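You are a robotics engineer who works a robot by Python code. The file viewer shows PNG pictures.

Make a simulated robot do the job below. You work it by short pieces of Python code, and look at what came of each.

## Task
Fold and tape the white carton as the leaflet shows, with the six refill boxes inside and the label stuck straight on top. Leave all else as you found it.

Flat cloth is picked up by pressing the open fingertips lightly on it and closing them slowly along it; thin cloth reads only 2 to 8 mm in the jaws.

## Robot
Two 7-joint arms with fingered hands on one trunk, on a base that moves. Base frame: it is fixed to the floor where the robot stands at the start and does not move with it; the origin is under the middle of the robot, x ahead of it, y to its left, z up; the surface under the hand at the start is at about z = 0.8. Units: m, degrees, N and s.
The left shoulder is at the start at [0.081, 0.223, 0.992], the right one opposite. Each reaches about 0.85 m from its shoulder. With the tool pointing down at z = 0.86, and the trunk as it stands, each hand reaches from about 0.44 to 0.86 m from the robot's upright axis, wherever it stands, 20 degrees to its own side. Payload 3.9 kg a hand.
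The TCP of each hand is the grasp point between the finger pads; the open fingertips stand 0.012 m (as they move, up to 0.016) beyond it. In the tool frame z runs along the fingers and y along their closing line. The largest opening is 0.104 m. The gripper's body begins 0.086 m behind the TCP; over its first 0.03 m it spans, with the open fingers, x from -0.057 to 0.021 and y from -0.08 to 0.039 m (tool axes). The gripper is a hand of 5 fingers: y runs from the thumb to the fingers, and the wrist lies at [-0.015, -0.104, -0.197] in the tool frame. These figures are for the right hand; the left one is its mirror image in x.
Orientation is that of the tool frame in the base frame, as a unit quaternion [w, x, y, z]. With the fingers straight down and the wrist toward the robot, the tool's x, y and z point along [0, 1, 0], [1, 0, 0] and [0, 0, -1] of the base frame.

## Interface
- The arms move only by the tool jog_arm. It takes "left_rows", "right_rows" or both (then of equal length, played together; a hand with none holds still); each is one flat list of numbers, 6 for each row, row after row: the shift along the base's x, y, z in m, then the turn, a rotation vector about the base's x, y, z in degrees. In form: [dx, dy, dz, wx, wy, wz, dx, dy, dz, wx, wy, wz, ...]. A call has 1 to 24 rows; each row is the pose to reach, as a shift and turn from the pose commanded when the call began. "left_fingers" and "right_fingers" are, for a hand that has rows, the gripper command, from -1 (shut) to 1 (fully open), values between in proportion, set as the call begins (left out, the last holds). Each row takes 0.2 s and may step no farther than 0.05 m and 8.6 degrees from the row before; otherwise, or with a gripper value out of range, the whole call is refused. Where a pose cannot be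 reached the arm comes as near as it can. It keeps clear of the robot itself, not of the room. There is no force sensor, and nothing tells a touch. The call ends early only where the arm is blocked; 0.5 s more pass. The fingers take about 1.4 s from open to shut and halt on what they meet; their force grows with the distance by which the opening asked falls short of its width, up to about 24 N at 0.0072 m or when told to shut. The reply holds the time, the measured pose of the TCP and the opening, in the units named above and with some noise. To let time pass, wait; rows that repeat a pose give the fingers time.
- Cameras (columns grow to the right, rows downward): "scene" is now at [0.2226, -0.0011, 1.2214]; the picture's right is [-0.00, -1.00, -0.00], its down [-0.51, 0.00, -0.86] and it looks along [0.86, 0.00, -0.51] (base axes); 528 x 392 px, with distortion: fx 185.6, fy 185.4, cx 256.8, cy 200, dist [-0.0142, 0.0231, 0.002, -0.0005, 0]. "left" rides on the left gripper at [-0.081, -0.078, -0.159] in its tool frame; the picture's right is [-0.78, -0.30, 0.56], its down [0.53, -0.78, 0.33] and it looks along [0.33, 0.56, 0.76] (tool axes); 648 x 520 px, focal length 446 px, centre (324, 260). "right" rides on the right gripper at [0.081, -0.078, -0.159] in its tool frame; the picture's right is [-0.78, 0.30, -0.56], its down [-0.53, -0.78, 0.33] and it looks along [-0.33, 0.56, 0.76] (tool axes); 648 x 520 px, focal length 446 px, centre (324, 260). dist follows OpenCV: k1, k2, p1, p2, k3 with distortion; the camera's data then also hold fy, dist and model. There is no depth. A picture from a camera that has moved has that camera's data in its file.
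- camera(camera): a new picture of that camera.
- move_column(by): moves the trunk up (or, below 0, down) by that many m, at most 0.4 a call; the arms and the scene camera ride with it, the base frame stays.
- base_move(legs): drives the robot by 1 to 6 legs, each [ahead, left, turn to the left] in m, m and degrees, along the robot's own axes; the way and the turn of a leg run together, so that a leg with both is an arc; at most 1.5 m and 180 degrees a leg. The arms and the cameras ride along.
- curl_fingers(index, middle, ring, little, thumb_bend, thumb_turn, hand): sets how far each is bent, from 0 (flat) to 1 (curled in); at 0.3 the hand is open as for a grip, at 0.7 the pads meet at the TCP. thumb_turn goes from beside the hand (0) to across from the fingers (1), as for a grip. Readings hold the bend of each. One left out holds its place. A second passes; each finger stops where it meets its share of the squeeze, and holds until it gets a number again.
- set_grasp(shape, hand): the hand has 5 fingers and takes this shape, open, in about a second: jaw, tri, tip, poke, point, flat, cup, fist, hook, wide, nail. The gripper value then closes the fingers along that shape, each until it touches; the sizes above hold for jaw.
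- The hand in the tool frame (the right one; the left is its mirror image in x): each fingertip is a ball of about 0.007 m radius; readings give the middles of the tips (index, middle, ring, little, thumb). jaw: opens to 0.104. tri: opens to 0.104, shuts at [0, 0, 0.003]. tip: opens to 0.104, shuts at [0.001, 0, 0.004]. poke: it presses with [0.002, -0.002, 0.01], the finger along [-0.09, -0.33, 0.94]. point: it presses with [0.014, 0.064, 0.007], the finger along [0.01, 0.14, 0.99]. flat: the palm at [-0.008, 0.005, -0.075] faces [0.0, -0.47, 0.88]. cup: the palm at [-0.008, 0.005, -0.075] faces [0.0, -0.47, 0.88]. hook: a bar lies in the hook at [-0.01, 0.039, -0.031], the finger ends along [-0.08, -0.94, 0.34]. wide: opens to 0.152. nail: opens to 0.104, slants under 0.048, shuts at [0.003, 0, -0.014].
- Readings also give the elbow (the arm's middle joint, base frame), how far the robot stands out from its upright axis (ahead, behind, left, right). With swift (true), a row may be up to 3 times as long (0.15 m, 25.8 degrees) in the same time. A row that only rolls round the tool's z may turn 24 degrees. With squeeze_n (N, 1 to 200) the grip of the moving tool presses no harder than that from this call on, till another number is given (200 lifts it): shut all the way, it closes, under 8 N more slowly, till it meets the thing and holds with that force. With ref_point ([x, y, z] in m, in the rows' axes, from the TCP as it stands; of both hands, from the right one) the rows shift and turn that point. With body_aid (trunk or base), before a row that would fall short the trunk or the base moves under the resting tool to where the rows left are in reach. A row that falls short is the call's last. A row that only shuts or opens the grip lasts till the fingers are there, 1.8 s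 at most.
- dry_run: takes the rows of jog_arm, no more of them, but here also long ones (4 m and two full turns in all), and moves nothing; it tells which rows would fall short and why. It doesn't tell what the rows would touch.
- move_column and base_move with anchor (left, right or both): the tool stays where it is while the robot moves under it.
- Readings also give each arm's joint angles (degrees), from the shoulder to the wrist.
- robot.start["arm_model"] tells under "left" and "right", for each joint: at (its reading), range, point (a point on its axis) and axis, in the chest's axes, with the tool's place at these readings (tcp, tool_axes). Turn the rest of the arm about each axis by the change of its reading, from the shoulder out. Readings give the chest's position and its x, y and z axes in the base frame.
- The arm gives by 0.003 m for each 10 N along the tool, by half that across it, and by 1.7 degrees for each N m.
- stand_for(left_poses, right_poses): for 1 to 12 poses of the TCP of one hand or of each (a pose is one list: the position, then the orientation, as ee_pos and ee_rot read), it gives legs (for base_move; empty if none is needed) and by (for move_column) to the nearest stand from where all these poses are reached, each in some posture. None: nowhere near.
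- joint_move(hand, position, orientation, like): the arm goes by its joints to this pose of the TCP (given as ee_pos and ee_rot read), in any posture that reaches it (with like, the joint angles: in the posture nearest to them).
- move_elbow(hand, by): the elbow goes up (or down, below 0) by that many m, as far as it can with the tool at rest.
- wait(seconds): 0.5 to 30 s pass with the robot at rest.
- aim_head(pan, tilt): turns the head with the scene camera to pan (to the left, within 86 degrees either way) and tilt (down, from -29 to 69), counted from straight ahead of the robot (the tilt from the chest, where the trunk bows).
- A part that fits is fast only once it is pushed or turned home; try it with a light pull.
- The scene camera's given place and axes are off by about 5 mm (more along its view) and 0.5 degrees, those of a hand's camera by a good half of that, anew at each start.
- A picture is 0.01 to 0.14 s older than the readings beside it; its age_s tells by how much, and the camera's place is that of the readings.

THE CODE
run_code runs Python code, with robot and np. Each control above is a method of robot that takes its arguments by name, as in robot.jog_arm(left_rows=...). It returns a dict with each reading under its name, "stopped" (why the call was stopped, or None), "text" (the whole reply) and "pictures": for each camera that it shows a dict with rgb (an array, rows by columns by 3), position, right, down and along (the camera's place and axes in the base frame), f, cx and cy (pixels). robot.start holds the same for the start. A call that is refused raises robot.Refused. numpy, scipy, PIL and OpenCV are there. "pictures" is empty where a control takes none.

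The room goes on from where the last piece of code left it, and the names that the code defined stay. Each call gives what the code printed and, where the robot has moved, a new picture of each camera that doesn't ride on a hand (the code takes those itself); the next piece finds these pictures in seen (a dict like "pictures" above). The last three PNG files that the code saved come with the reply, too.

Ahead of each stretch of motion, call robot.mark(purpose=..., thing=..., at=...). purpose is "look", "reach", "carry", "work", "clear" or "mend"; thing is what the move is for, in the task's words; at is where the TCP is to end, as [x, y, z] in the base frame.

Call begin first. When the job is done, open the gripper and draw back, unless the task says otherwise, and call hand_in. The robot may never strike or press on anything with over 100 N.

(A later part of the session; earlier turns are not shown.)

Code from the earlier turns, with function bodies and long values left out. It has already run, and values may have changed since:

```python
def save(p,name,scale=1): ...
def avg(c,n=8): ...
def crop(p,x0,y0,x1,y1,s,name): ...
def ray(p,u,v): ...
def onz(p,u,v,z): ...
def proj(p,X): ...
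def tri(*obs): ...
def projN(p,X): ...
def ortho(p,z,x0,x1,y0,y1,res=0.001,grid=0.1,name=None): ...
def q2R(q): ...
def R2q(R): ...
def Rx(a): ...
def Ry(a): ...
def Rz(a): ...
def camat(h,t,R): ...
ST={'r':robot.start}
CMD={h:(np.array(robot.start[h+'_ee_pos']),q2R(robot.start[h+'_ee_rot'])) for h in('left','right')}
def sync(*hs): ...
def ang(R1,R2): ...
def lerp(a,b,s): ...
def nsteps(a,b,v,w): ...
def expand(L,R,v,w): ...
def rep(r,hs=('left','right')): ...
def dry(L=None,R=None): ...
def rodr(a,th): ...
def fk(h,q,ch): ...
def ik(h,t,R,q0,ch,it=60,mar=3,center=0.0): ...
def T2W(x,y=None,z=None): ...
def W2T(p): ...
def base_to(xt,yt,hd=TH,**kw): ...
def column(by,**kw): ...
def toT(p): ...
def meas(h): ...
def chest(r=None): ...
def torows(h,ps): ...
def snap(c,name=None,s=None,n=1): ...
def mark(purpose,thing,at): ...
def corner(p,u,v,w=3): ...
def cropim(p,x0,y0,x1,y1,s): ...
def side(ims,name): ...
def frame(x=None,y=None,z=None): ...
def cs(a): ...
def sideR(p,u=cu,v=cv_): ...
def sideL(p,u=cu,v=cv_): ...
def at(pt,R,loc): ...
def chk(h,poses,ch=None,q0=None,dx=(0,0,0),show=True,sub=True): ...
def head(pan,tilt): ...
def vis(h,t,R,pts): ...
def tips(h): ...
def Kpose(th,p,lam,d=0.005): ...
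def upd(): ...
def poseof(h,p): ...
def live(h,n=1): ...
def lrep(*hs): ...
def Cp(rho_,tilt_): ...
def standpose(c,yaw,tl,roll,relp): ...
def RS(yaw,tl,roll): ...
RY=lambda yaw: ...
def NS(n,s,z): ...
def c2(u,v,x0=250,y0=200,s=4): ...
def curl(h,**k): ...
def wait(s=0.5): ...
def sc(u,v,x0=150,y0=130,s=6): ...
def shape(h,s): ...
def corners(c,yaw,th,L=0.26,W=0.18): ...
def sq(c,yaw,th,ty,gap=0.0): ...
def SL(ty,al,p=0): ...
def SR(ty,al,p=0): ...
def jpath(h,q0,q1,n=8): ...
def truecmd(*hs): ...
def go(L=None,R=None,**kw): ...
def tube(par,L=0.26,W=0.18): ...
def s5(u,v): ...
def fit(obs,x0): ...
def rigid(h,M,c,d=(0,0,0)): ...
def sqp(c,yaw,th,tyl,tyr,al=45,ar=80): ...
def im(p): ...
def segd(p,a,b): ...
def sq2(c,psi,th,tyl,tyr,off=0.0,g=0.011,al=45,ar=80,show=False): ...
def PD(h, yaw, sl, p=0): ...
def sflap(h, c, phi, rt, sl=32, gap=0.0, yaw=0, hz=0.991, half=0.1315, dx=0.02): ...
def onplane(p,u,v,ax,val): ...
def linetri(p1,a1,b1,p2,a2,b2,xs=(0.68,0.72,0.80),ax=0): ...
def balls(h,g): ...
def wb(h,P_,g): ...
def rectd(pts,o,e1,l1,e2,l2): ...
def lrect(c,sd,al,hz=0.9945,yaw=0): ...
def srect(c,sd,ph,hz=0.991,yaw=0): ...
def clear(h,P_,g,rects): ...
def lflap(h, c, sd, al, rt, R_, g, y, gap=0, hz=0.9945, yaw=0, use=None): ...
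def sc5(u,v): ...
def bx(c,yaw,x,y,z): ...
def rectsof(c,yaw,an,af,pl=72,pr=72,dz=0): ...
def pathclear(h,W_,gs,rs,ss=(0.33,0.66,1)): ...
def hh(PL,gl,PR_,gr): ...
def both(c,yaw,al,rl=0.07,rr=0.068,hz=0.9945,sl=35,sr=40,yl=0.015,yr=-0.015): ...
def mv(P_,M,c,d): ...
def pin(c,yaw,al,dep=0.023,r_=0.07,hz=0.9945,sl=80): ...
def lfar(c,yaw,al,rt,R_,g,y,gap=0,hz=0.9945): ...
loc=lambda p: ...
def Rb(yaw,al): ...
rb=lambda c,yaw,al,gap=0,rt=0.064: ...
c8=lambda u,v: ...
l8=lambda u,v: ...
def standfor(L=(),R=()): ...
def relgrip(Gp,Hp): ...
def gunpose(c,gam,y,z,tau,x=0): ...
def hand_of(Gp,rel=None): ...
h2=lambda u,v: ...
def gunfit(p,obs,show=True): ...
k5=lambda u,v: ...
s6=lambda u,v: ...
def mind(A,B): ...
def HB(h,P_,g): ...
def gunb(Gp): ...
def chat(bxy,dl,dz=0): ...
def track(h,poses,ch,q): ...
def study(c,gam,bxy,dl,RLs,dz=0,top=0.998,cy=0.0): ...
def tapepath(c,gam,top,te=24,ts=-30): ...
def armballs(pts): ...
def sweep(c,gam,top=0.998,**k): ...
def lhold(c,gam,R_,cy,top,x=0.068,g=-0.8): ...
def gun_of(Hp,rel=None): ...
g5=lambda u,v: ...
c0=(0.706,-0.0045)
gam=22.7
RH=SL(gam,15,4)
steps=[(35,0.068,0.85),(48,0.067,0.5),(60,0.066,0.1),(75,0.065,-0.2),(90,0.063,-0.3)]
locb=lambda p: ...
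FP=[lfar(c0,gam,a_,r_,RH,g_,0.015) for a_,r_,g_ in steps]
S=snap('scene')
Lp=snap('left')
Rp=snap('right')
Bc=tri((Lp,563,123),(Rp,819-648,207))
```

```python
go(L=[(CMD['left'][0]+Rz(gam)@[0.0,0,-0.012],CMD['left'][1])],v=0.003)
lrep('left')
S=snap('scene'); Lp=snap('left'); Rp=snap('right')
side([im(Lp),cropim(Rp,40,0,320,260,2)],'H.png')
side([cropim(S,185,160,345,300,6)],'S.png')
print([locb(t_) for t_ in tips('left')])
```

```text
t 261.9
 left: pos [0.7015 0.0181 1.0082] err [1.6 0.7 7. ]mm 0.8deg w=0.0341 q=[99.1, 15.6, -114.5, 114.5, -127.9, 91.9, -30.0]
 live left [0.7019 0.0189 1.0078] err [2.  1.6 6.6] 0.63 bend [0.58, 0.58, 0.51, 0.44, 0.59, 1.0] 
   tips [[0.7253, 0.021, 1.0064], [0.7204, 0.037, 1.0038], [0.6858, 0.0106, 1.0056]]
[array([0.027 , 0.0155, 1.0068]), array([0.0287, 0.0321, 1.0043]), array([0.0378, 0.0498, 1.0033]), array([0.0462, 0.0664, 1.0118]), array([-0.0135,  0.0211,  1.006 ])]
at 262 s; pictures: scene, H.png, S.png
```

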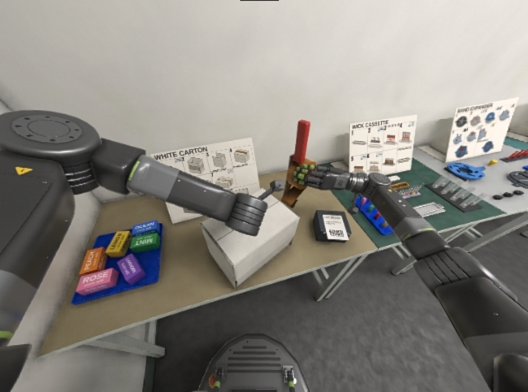

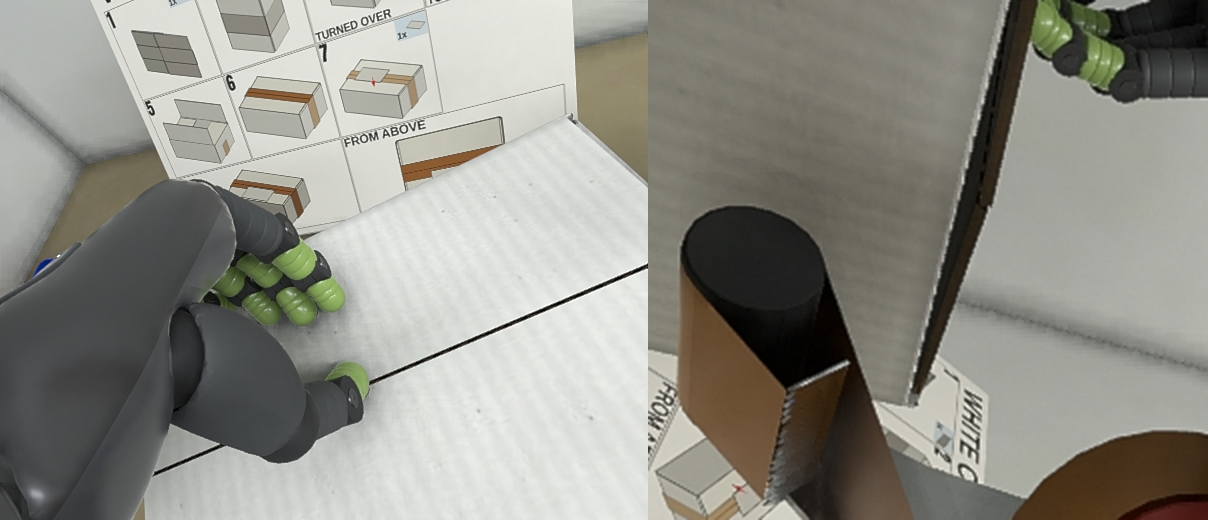

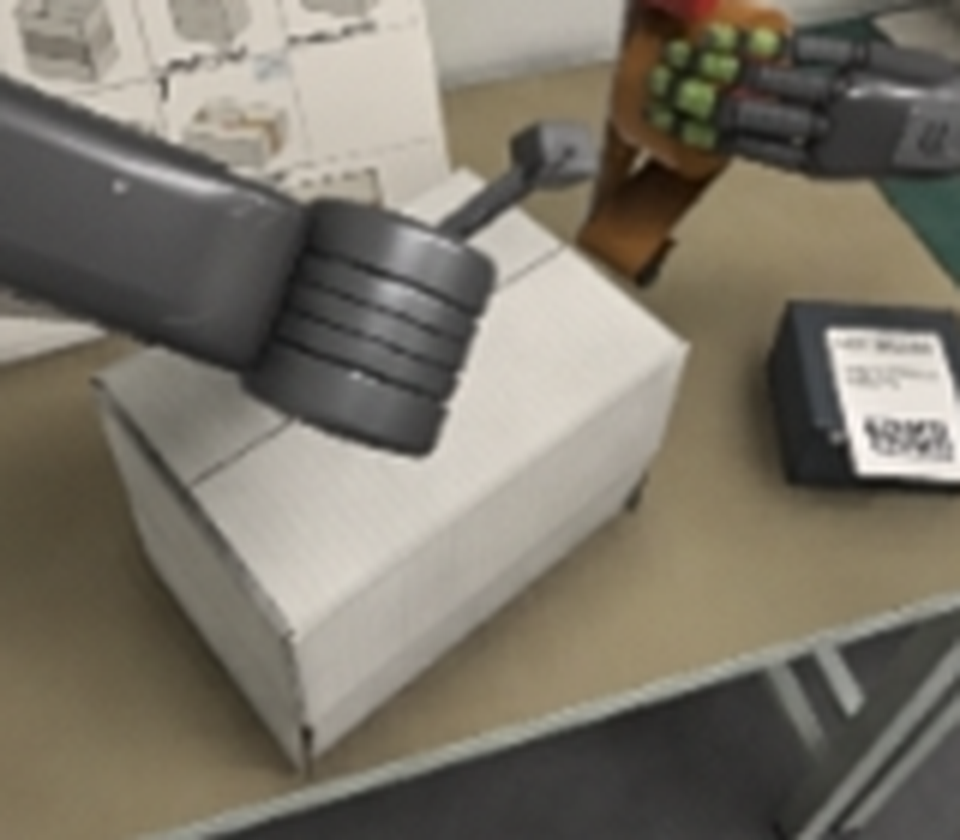

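```python
r2=lambda u,v:(40+(u-648)/2-0.25,v/2-0.25)
Bc=tri((Lp,572,118),(Rp,*r2(916,402))); print('B',locb(Bc[0]),Bc[1])
print('seam',[locb(onz(Lp,*uv,0.998)) for uv in((155,474),(400,371),(647,267))])
print('seam end',[locb(p) for p in linetri(Lp,(155,474),(647,267),Rp,r2(990,206),r2(1036,0),xs=(-0.12,),ax=1)])
# seam end: ray of right cam against plane y=-0.128 (box)
def onb(p,u,v,ax,val):
    o=locb(p['position']).astype(float); d=locb(onz(p,u,v,0.0))-o
    return (o+d*(val-o[ax])/d[ax]).round(4)
print('seam end by right',onb(Rp,*r2(990,206),1,-0.128),'wall top',onb(Rp,*r2(955,190),1,-0.134),onb(Rp,*r2(1005,0),1,-0.134),'wall far edge',onb(Rp,*r2(870,398),1,-0.134))
print('short flap edge by left',locb(onz(Lp,647,184,0.991)),locb(onz(Lp,590,132,0.991)))
s6b=lambda u,v:(185+u/6-0.42,160+v/6-0.42)
print('scene A,D,C,B',[locb(onz(S,*s6b(*uv),0.993)) for uv in((93,382),(292,640),(689,346),(466,168))],'seam L',locb(onz(S,*s6b(193,486),0.998)),'bottom D',locb(onz(S,*s6b(310,775),0.8)))
Rp=snap('right',n=2); side([cropim(Rp,40,85,160,265,5),cropim(Rp,280,270,400,390,5)],'H.png')
```

```text
B [ 0.0797 -0.13    0.9905] [0.0009, 0.0009]
seam [array([-0.0148,  0.1202,  0.998 ]), array([-0.0139,  0.0009,  0.998 ]), array([-0.013, -0.102,  0.998])]
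seam end [array([-0.012 , -0.1202,  0.9959])]
seam end by right [-0.0103 -0.128   0.9957] wall top [-0.0175 -0.134   0.9865] [-0.0681 -0.134   0.9868] wall far edge [ 0.0786 -0.134   0.9772]
short flap edge by left [ 0.0248 -0.1299  0.991 ] [ 0.065  -0.1297  0.991 ]
scene A,D,C,B [array([0.0845, 0.1371, 0.993 ]), array([-0.1021,  0.136 ,  0.993 ]), array([-0.1029, -0.1284,  0.993 ]), array([ 0.0864, -0.1286,  0.993 ])] seam L [-0.0085  0.13    0.998 ] bottom D [-0.0918  0.1379  0.8   ]
at 262 s; pictures: H.png
```

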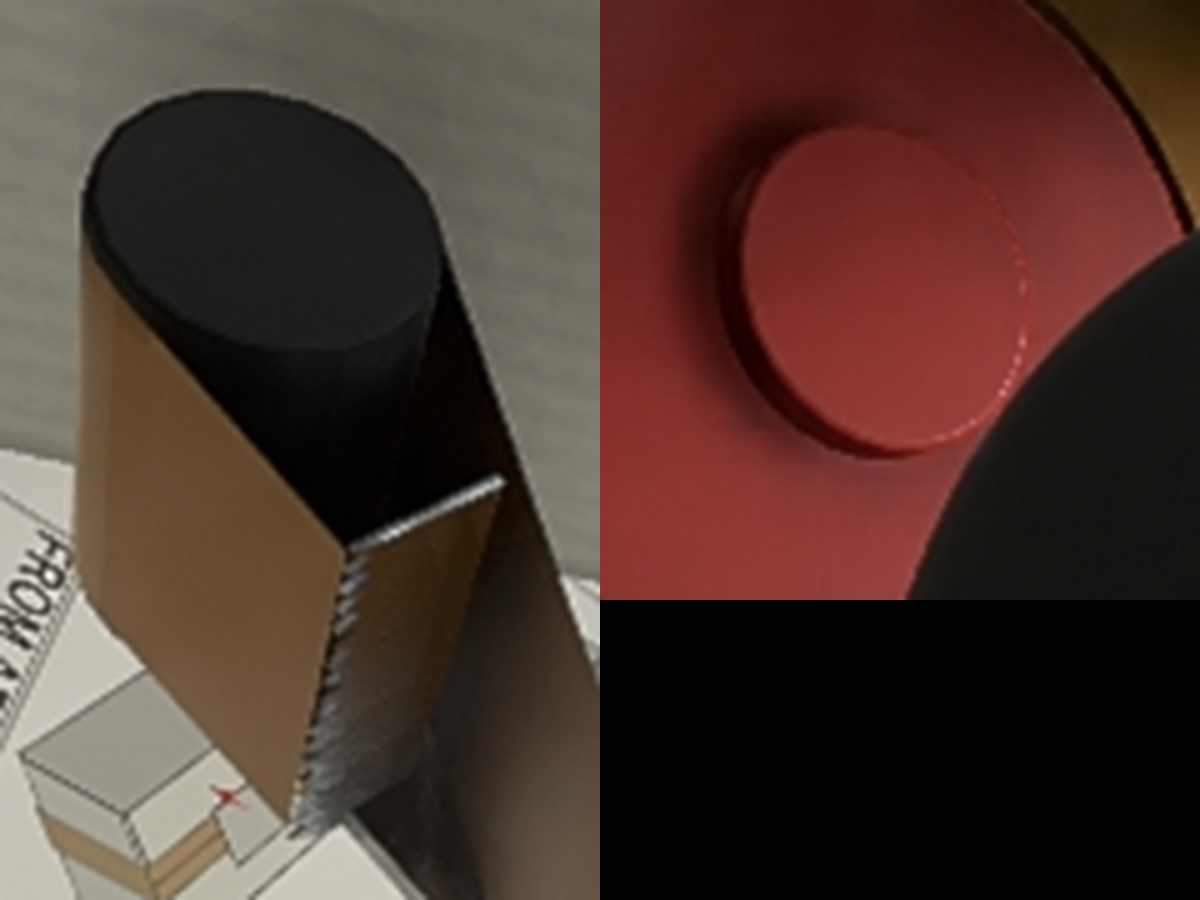

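```python
Gn,REL=gunfit(Rp,dict(roller=g5(267,221),btip=g5(347,549),bbot=g5(293,832),broot=g5(504,481),knob=k5(887,291)))
off=live('right',3)[0]-CMD['right'][0]; print('offset',off.round(4), 'roller now',locb(Gn[0]))
OFF=np.array([0.0005,0.0005,-0.002])
def HG(y,z,tau,x): 
    t_,R_=hand_of(gunpose(c0,gam,y,z,tau,x)); return (t_-OFF,R_)
XS=-0.009
path=[HG(-0.154,0.946,-30,XS)]
r=dry(R=path+[HG(-0.141,0.946,-30,XS),HG(-0.141,0.99,-30,XS),HG(-0.13,1.008,-25,XS),HG(-0.08,1.008,-18,XS)])
mark('work','tape on the bottom seam',path[-1][0])
go(L=[None],R=path,lf=-0.1,v=0.01,w=3)
S=snap('scene'); Lp=snap('left'); Rp=snap('right')
side([im(Lp),im(Rp)],'H.png')
print([locb(t_) for t_ in tips('left')], locb(gun_of(live('right'))[0]))
```

```text
gun shift mm [ 3.1  1.8 -2.8] turn deg (n,l,a) [-2.5 -9.1  0.6] res [ 0.4 -0.4 -0.  -0.1  0.   0.  -0.5  0.6  0.1 -0.1]
offset [ 0.0026  0.002  -0.0016] roller now [-0.0062 -0.1817  0.9516]
every row is in reach
right fingertips at the last pose, as now bent (base frame): [[0.655, -0.274, 1.122], [0.66, -0.277, 1.139], [0.659, -0.283, 1.155], [0.639, -0.284, 1.174], [0.669, -0.391, 1.116]]
t 263.2
 left: pos [0.7018 0.0176 1.0056] err [1.9 0.3 4.4]mm 0.8deg w=0.0479 q=[98.9, 15.5, -114.5, 114.3, -127.8, 91.9, -30.1]
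 right: pos [ 0.7694 -0.2134  1.0502] err [ 0.9  0.2 -0.5]mm 0.2deg w=0.1 q=[41.2, 36.4, -36.8, 64.4, -32.7, 67.4, 13.1]
[array([0.0345, 0.0157, 1.0055]), array([0.0346, 0.0325, 1.0013]), array([0.0314, 0.0483, 1.0023]), array([0.0357, 0.0662, 1.0092]), array([-0.0224,  0.0197,  1.0012])] [-0.0085 -0.1542  0.9468]
at 263 s; pictures: scene, H.png
```

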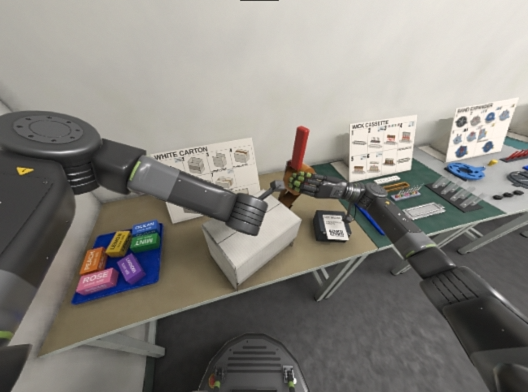

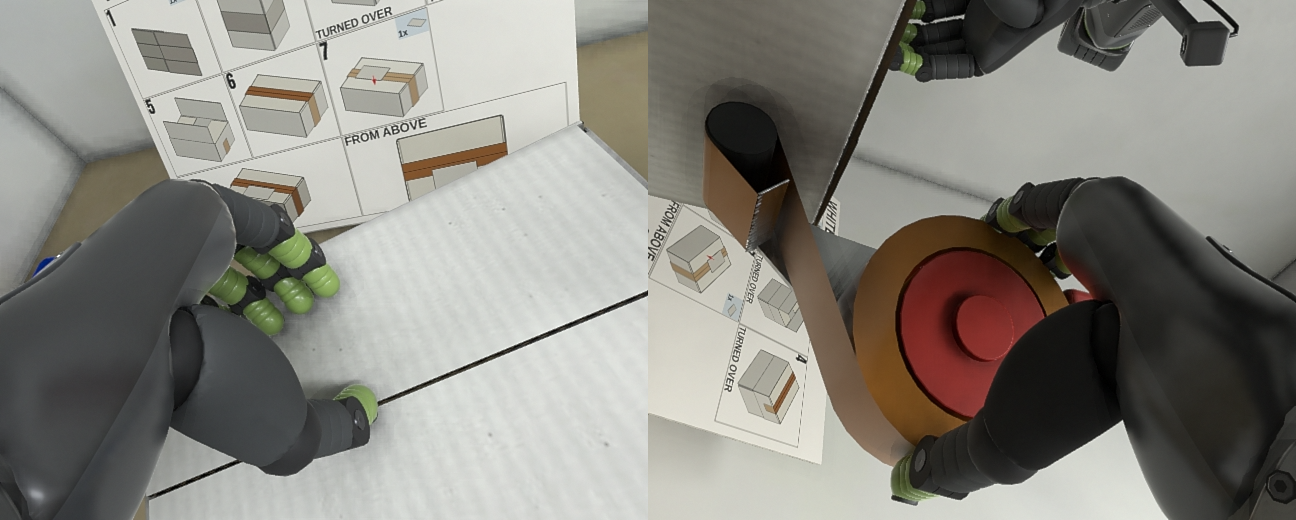

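```python
print('seam before',[locb(onz(Lp,*uv,0.994)) for uv in((150,496),(400,396),(647,294))])
go(L=[(CMD['left'][0]+Rz(gam)@[0.016,0,0.001],CMD['left'][1])],v=0.004)
S=snap('scene'); Lp=snap('left'); Rp=snap('right')
side([im(Lp),im(Rp)],'H.png')
side([cropim(S,185,160,345,300,6)],'S.png')
print([locb(t_) for t_ in tips('left')])
```

```text
seam before [array([-0.0224,  0.1253,  0.994 ]), array([-0.0223,  0.0051,  0.994 ]), array([-0.0212, -0.096 ,  0.994 ])]
t 264.7
 left: pos [0.7161 0.0255 1.0074] err [1.4 2.  5.2]mm 0.1deg w=0.0386 q=[99.3, 17.6, -114.8, 113.3, -128.1, 89.5, -32.5]
[array([0.0495, 0.0171, 1.0066]), array([0.0487, 0.0342, 1.0029]), array([0.0491, 0.0502, 1.0034]), array([0.0522, 0.0678, 1.0108]), array([-0.0002,  0.0215,  1.0047])]
at 265 s; pictures: scene, H.png, S.png
```

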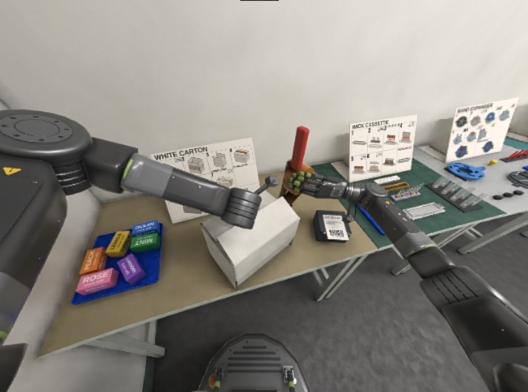

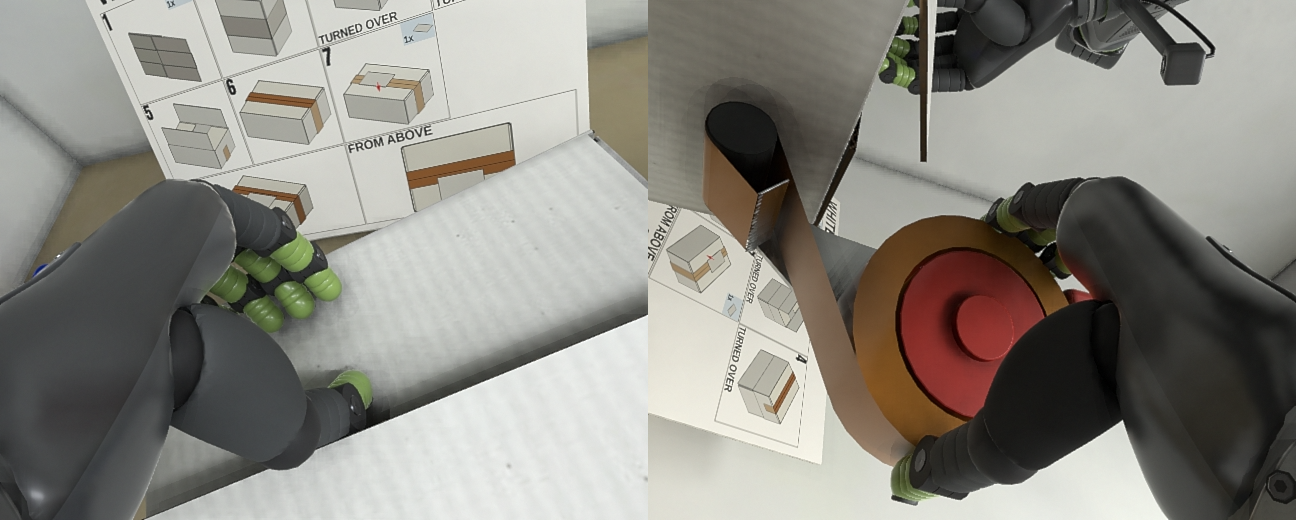

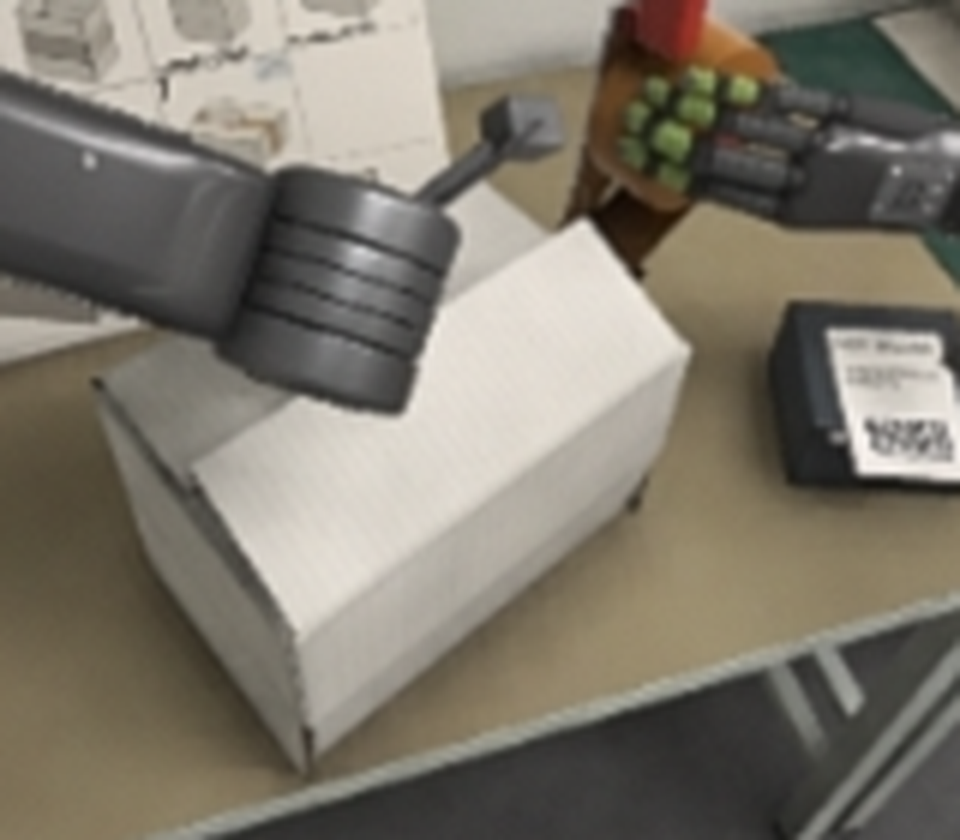

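```python
RH=SL(gam,15,3)
up=(bx(c0,gam,0.008,0.022,1.076),RH)
mark('mend','long bottom flaps of the white carton',bx(c0,gam,0,0.022,1.005))
go(L=[(bx(c0,gam,0.014,0.022,1.03),RH),up],v=0.015,quiet=True)
go(L=[(bx(c0,gam,-0.002,0.022,1.076),RH)]*2,lf=0.25,v=0.005)
S=snap('scene'); Lp=snap('left'); Rp=snap('right')
side([im(Lp),im(Rp)],'H.png')
print([locb(t_) for t_ in tips('left')],ST['r']['left_bend'])
```

```text
t 267.3
 left: pos [0.695  0.0155 1.0771] err [-0.7  0.5  1.1]mm 0.1deg w=0.0651 q=[106.2, 17.7, -107.6, 116.7, -118.2, 94.0, -35.2]
[array([0.0365, 0.0161, 1.0771]), array([0.0366, 0.0327, 1.073 ]), array([0.0377, 0.0497, 1.073 ]), array([0.0371, 0.0676, 1.0798]), array([-0.0424,  0.0212,  1.072 ])] [0.45, 0.45, 0.45, 0.45, 0.45, 0.99]
at 267 s; pictures: scene, H.png
```

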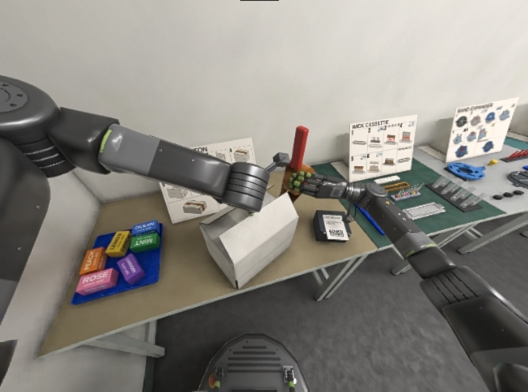

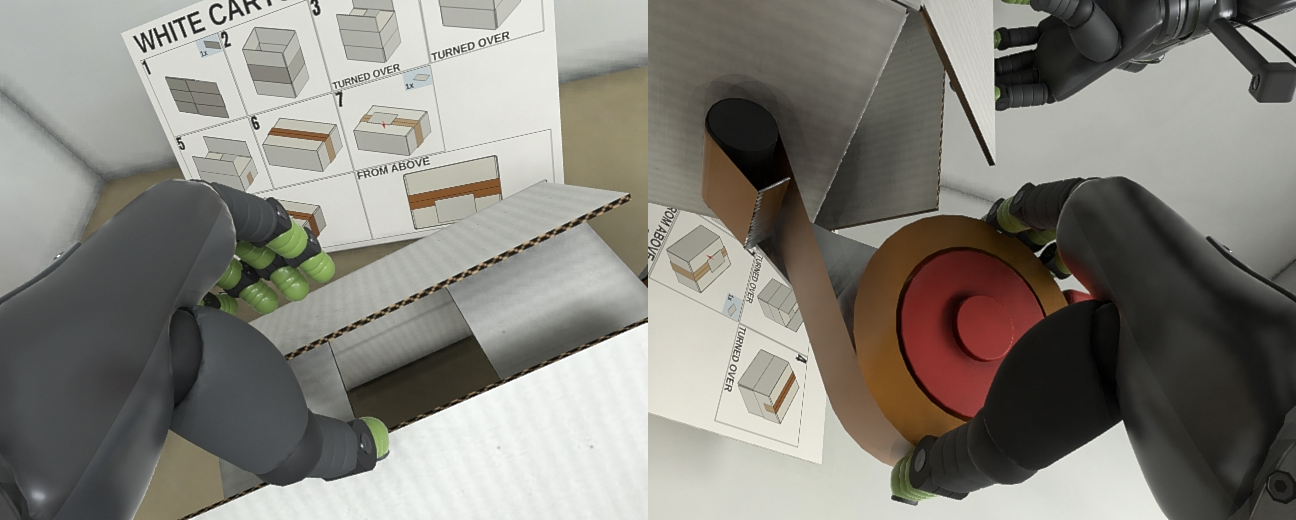

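```python
ft=tri((Lp,629,196),(Rp,938-648,209))[0]; print('far tip',locb(ft),locb(onz(Lp,288,357,ft[2])))
nt=onb(Rp,994-648,164,1,-0.128); print('near tip',nt,[locb(onz(Lp,*uv,nt[2])) for uv in((183,519),(647,322))])
print('B',locb(tri((Lp,545,181),(Rp,816-648,223))[0]),'C',onb(Rp,915-648,6,1,-0.131))
```

```text
far tip [ 0.0175 -0.1253  1.0501] [0.0122 0.0528 1.0501]
near tip [-0.0359 -0.128   1.0565] [array([-0.0427,  0.1152,  1.0565]), array([-0.039 , -0.092 ,  1.0565])]
B [ 0.0806 -0.1224  0.9935] C [-0.0949 -0.131   0.9896]
at 267 s; pictures: none, as the robot has not moved
```

```python
c0=tuple(bx(c0,gam,-0.0105,0.003,0)[:2]); gam=23.8; RH=SL(gam,15,3)
W_=[(bx(c0,gam,-0.002,0.018,1.064),RH),(bx(c0,gam,-0.001,0.018,1.03),RH),(bx(c0,gam,0.0,0.018,1.005),RH)]
mark('work','long bottom flaps of the white carton',W_[-1][0])
go(L=W_,v=[0.008,0.007,0.005])
S=snap('scene'); Lp=snap('left'); Rp=snap('right')
side([im(Lp),im(Rp)],'H.png')
side([cropim(S,185,160,345,300,6)],'S.png')
print([locb(t_) for t_ in tips('left')],ST['r']['left_bend'])
```

```text
t 270.5
 left: pos [0.6863 0.0118 1.0094] err [-1.6  1.1  4.4]mm 0.3deg w=0.065 q=[99.0, 14.1, -113.2, 114.6, -125.4, 92.9, -28.8]
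[array([0.0379, 0.013 , 1.0095]), array([0.0379, 0.0301, 1.0047]), array([0.0391, 0.0466, 1.0055]), array([0.0385, 0.0645, 1.0123]), array([-0.0387,  0.0179,  1.0036])] [0.45, 0.46, 0.45, 0.45, 0.44, 0.99]
at 270 s; pictures: scene, H.png, S.png
```

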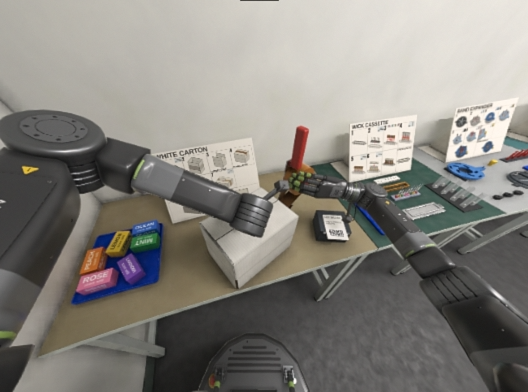

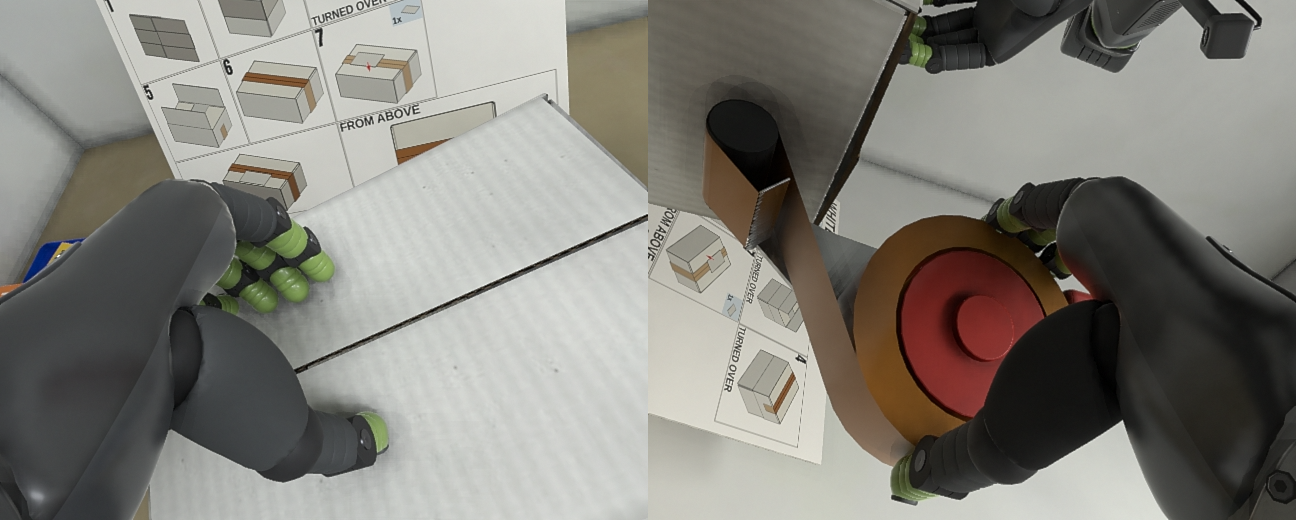

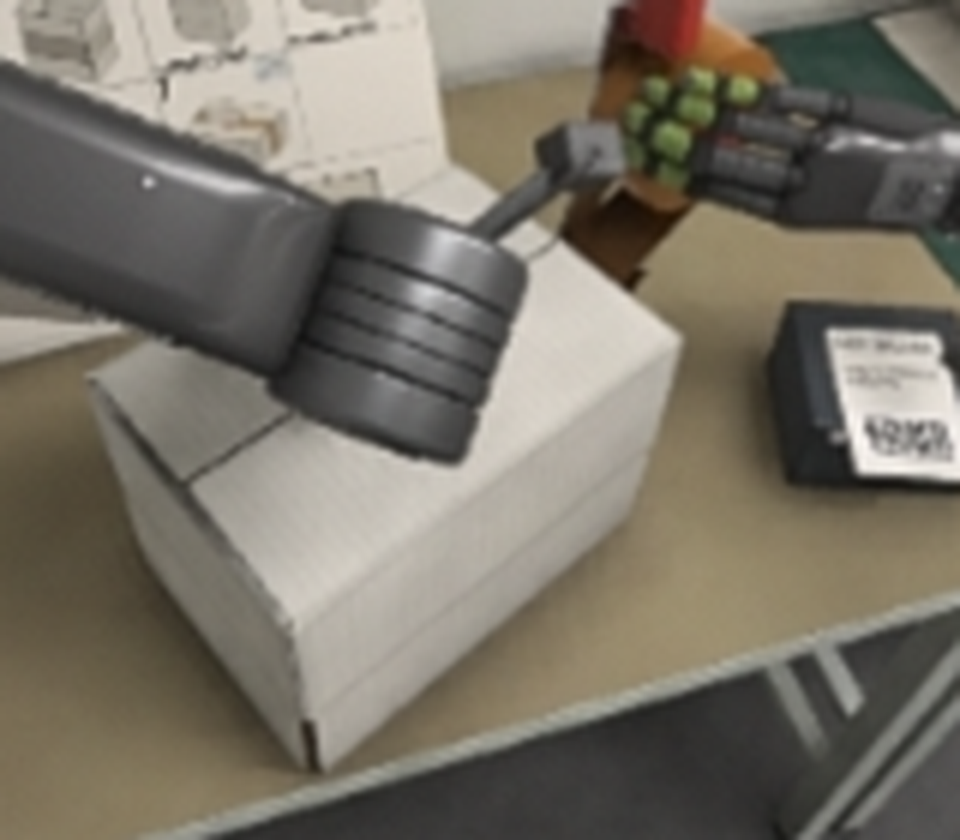

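```python
sm=[locb(onz(Lp,*uv,1.0)) for uv in((297,372),(647,218))]; print('seam',sm)
Bc=tri((Lp,547,97),(Rp,816-648,223)); print('B',locb(Bc[0]),Bc[1],'C',onb(Rp,915-648,8,1,-0.131))
print('short flap edge by left',locb(onz(Lp,647,184,0.991)),locb(onz(Lp,560,106,0.991)))
print('scene A,D,C,B',[locb(onz(S,*s6b(*uv),0.993)) for uv in((86,378),(295,628),(684,337),(452,165))],'seam L',locb(onz(S,*s6b(188,483),0.999)))
print('roller',locb(gun_of(live('right'))[0]))
```

```text
seam [array([-0.0019,  0.0398,  1.    ]), array([-0.0015, -0.1183,  1.    ])]
B [ 0.0864 -0.1274  0.9934] [0.0023, 0.0023] C [-0.0857 -0.131   0.9902]
short flap edge by left [ 0.0176 -0.1338  0.991 ] [ 0.0809 -0.1326  0.991 ]
scene A,D,C,B [array([0.1023, 0.1341, 0.993 ]), array([-0.0856,  0.1308,  0.993 ]), array([-0.0891, -0.1322,  0.993 ]), array([ 0.1023, -0.1284,  0.993 ])] seam L [0.0067 0.1284 0.999 ]
roller [-0.0009 -0.1572  0.9469]
at 270 s; pictures: none, as the robot has not moved
```

```python
XS=0.001
p=HG(-0.1395,0.946,-30,XS)
mark('work','tape on the bottom seam',p[0])
go(L=[(CMD['left'][0]-[0,0,0.0025],CMD['left'][1])],R=[p],v=0.005,w=3)
Lp=snap('left'); Rp=snap('right',n=2)
side([im(Lp),cropim(Rp,20,40,280,300,2)],'H.png')
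print('roller',locb(gun_of(live('right',2))[0])); lrep('left','right')
```

```text
t 271.8
 left: pos [0.6886 0.0114 1.0082] err [0.7 0.8 5.7]mm 0.2deg w=0.0651 q=[98.8, 14.2, -113.2, 114.4, -125.6, 92.7, -28.7]
 right: pos [ 0.7653 -0.1982  1.0503] err [ 0.4 -1.8 -0.4]mm 0.8deg w=0.1002 q=[40.5, 36.3, -37.4, 67.0, -33.5, 65.8, 13.0]
roller [ 0.0022 -0.1418  0.9465]
 live left [0.688  0.0106 1.0075] err [ 0.1 -0.1  5. ] 0.26 bend [0.45, 0.45, 0.46, 0.45, 0.45, 1.0] 
   tips [[0.7263, 0.0203, 1.0073], [0.7197, 0.0358, 1.0028], [0.6511, -0.0068, 1.0016]]
 live right [ 0.7669 -0.196   1.0502] err [ 1.9  0.4 -0.5] 0.92 bend [0.3, 0.3, 0.33, 0.31, 0.38, 0.99] 
   tips [[0.7407, -0.141, 1.0607], [0.7495, -0.1457, 1.0773], [0.7907, -0.2459, 1.0358]]
at 272 s; pictures: scene, H.png
```

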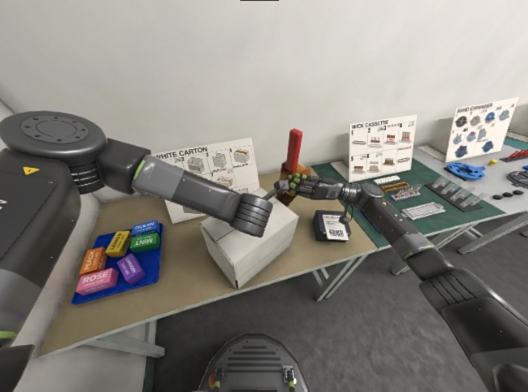

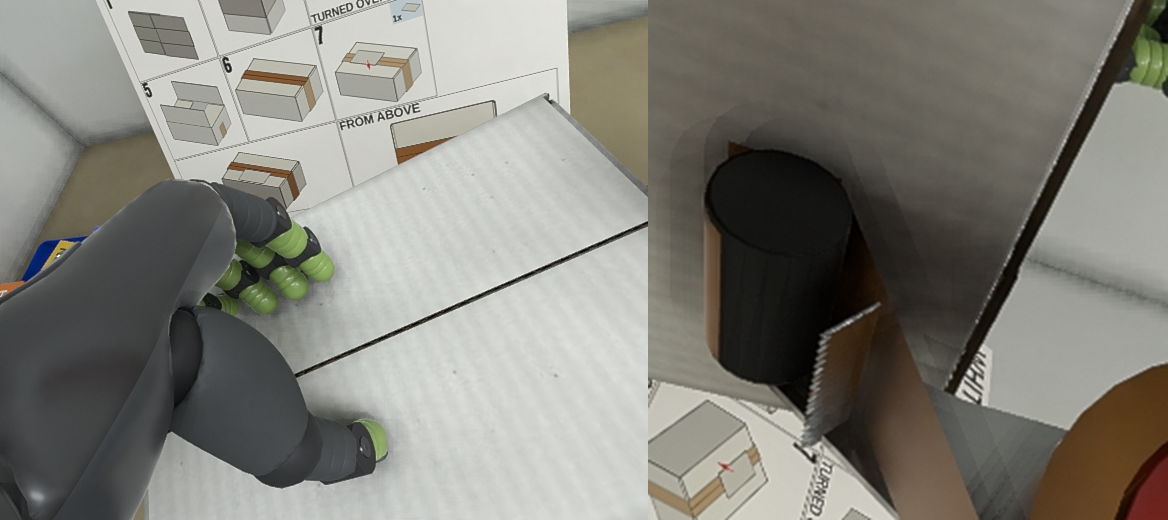

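```python
path=[HG(-0.1395,0.988,-29,XS),HG(-0.1375,0.999,-28,XS),HG(-0.133,1.005,-27,XS),HG(-0.125,1.007,-26,XS),HG(-0.08,1.0065,-20,XS)]
mark('work','tape on the bottom seam',path[-1][0])
go(R=path,v=0.006,w=3)
S=snap('scene'); Lp=snap('left'); Rp=snap('right',n=2)
side([im(Lp),im(Rp)],'H.png')
side([cropim(S,185,160,345,300,6)],'S.png')
print('roller',locb(gun_of(live('right',2))[0])); lrep('left','right')
```

```text
t 277.8
 right: pos [ 0.7322 -0.1243  1.1202] err [-1.2  0.4 -0.3]mm 0.4deg w=0.1003 q=[41.3, 44.1, -41.5, 94.6, -41.7, 46.7, 24.2]
roller [ 0.0016 -0.081   1.0076]
 live left [0.6881 0.0103 1.0067] err [ 0.3 -0.3  4.2] 0.23 bend [0.49, 0.47, 0.43, 0.45, 0.48, 0.99] 
   tips [[0.7216, 0.0182, 1.0071], [0.7182, 0.0348, 1.0015], [0.6552, -0.0057, 1.0014]]
 live right [ 0.7345 -0.1244  1.1198] err [ 1.1  0.3 -0.7] 0.4 bend [0.3, 0.3, 0.34, 0.31, 0.38, 0.97] 
   tips [[0.7095, -0.0675, 1.1213], [0.7171, -0.0701, 1.1386], [0.761, -0.1757, 1.1109]]
at 278 s; pictures: scene, H.png, S.png
```

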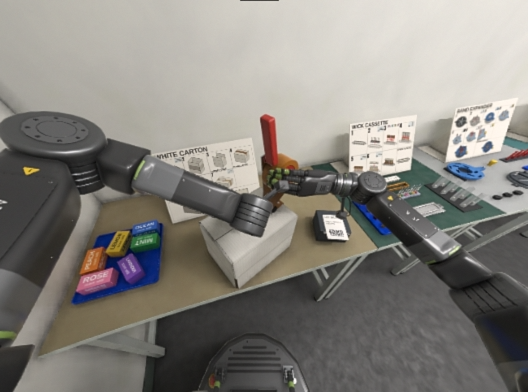

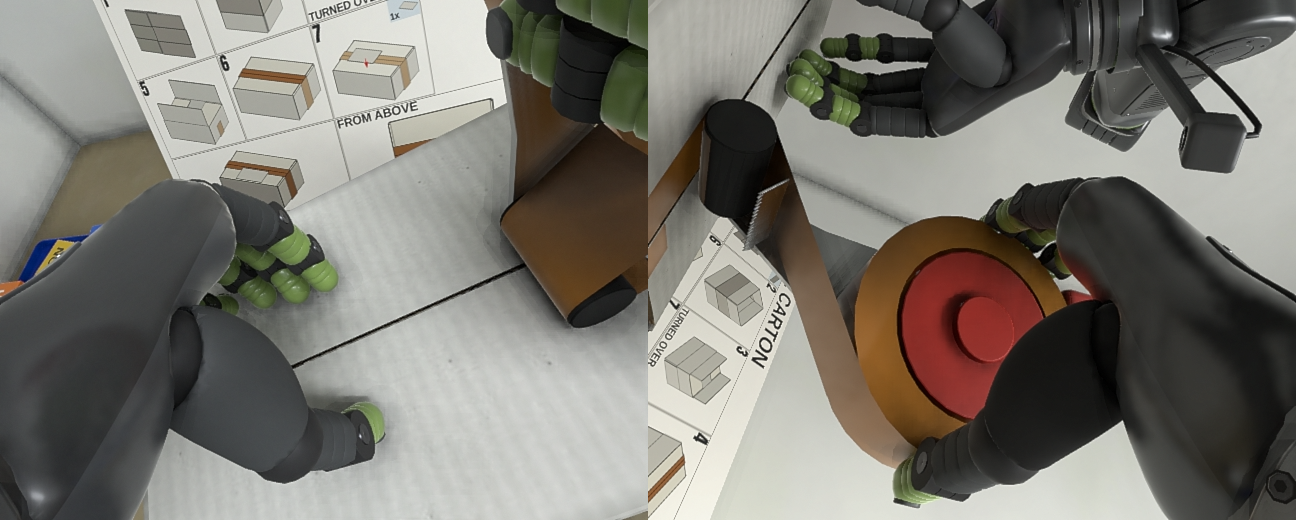

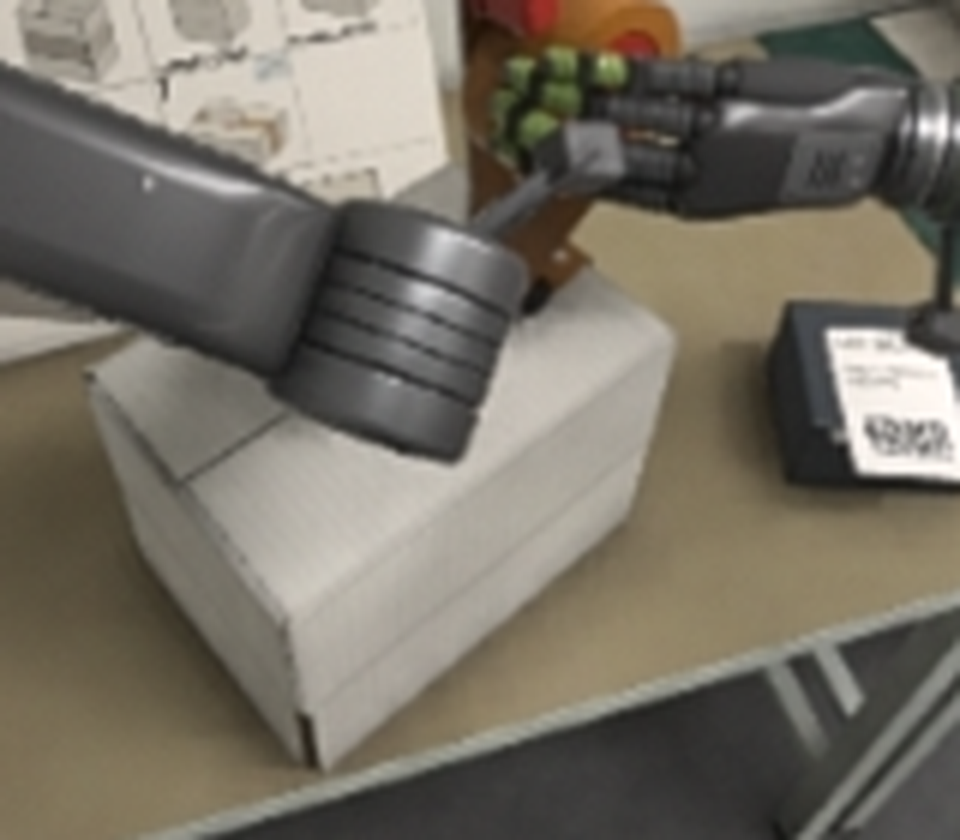

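```python
side([cropim(Rp,0,80,160,300,4),cropim(Lp,470,170,648,350,4)],'H.png')
print('seam',[locb(onz(Lp,*uv,0.997)) for uv in((293,366),(524,266))],'B?',locb(onz(Lp,500,103,0.993)),locb(onz(Lp,290,211,0.993)))
print('roller ends by left',locb(onz(Lp,603,304,1.0076)),locb(onz(Lp,517,219,1.0076)))
SW=sweep(c0,gam,0.996); ch=chest(); qL=np.array(ST['r']['left_joint angles'],float)
for ty,sl,p,cy,x in((-18,28,-30,0.04,0.072),(-10,20,-35,0.04,0.072),(-5,25,-32,0.02,0.072),(5,15,-40,0.03,0.072),(15,10,-42,0.03,0.072)):
    PL=lhold(c0,gam,SL(ty,sl,p),cy,0.995,x); tr=track('left',[PL],ch,qL)[0]
    pb,_r,nm=wb('left',PL,-0.8); o=np.argsort(pb[:,2]-_r)[:4]
    print((ty,sl,p),'hand',round(mind(SW,HB('left',PL,-0.8))*1000),'arm',round(mind(SW,armballs(tr[2]))*1000),tr[0].round(),round(tr[1]),tr[2][3].round(2),[(nm[i],locb(pb[i]).round(3).tolist()) for i in o])
```

```text
seam [array([0.0022, 0.04  , 0.997 ]), array([ 0.0019, -0.0699,  0.997 ])] B? [ 0.0986 -0.11    0.993 ] [0.0951 0.0202 0.993 ]
roller ends by left [-0.0293 -0.0821  1.0076] [ 0.0179 -0.0757  1.0076]
(-18, 28, -30) hand 6 arm -2 [  81.   39.  -87.   90.  -83.   62. -132.] 0 [0.64 0.42 1.23] [('rtip', [0.072, 0.04, 1.002]), ('ltip', [0.089, 0.05, 1.005]), ('mtip', [0.059, 0.029, 1.006]), ('rdip', [0.084, 0.033, 1.008])]
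(-10, 20, -35) hand 8 arm -8 [  85.   34.  -91.   87.  -85.   68. -122.] 0 [0.65 0.4  1.24] [('rtip', [0.072, 0.04, 1.002]), ('mtip', [0.06, 0.027, 1.004]), ('rdip', [0.084, 0.033, 1.007]), ('ltip', [0.088, 0.051, 1.007])]
(-5, 25, -32) hand 3 arm -7 [  84.   36.  -90.   89.  -88.   62. -115.] 0 [0.65 0.4  1.24] [('rtip', [0.072, 0.02, 1.002]), ('mtip', [0.062, 0.006, 1.006]), ('ltip', [0.087, 0.033, 1.006]), ('rdip', [0.085, 0.015, 1.007])]
(5, 15, -40) hand 6 arm -16 [  87.   30.  -92.   82.  -85.   72. -108.] 0 [0.65 0.37 1.25] [('rtip', [0.072, 0.03, 1.002]), ('mtip', [0.064, 0.014, 1.003]), ('rdip', [0.086, 0.026, 1.006]), ('mdip', [0.077, 0.01, 1.007])]
(15, 10, -42) hand 14 arm -11 [ 88.  31. -94.  82. -84.  75. -99.] 0 [0.65 0.38 1.26] [('mtip', [0.072, 0.03, 1.002]), ('rtip', [0.078, 0.047, 1.002]), ('mdip', [0.086, 0.027, 1.006]), ('rdip', [0.092, 0.045, 1.006])]
at 278 s; pictures: H.png
```

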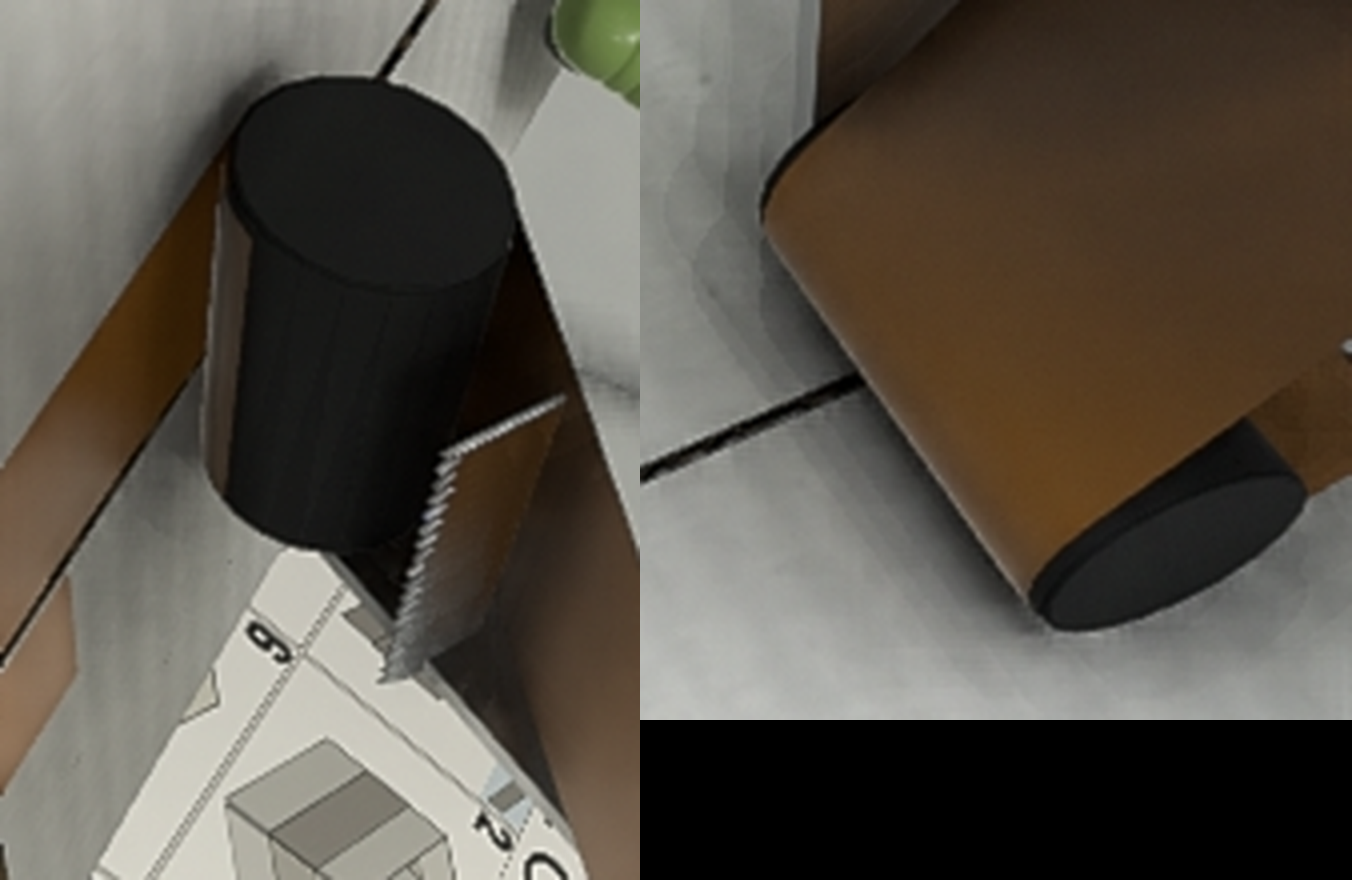

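```python
side([cropim(Rp,40,85,160,265,5),cropim(Rp,280,270,400,390,5)],'H.png')
side([cropim(Rp,0,100,100,300,5)],'O.png')
```

```text
at 278 s; pictures: H.png, O.png
```

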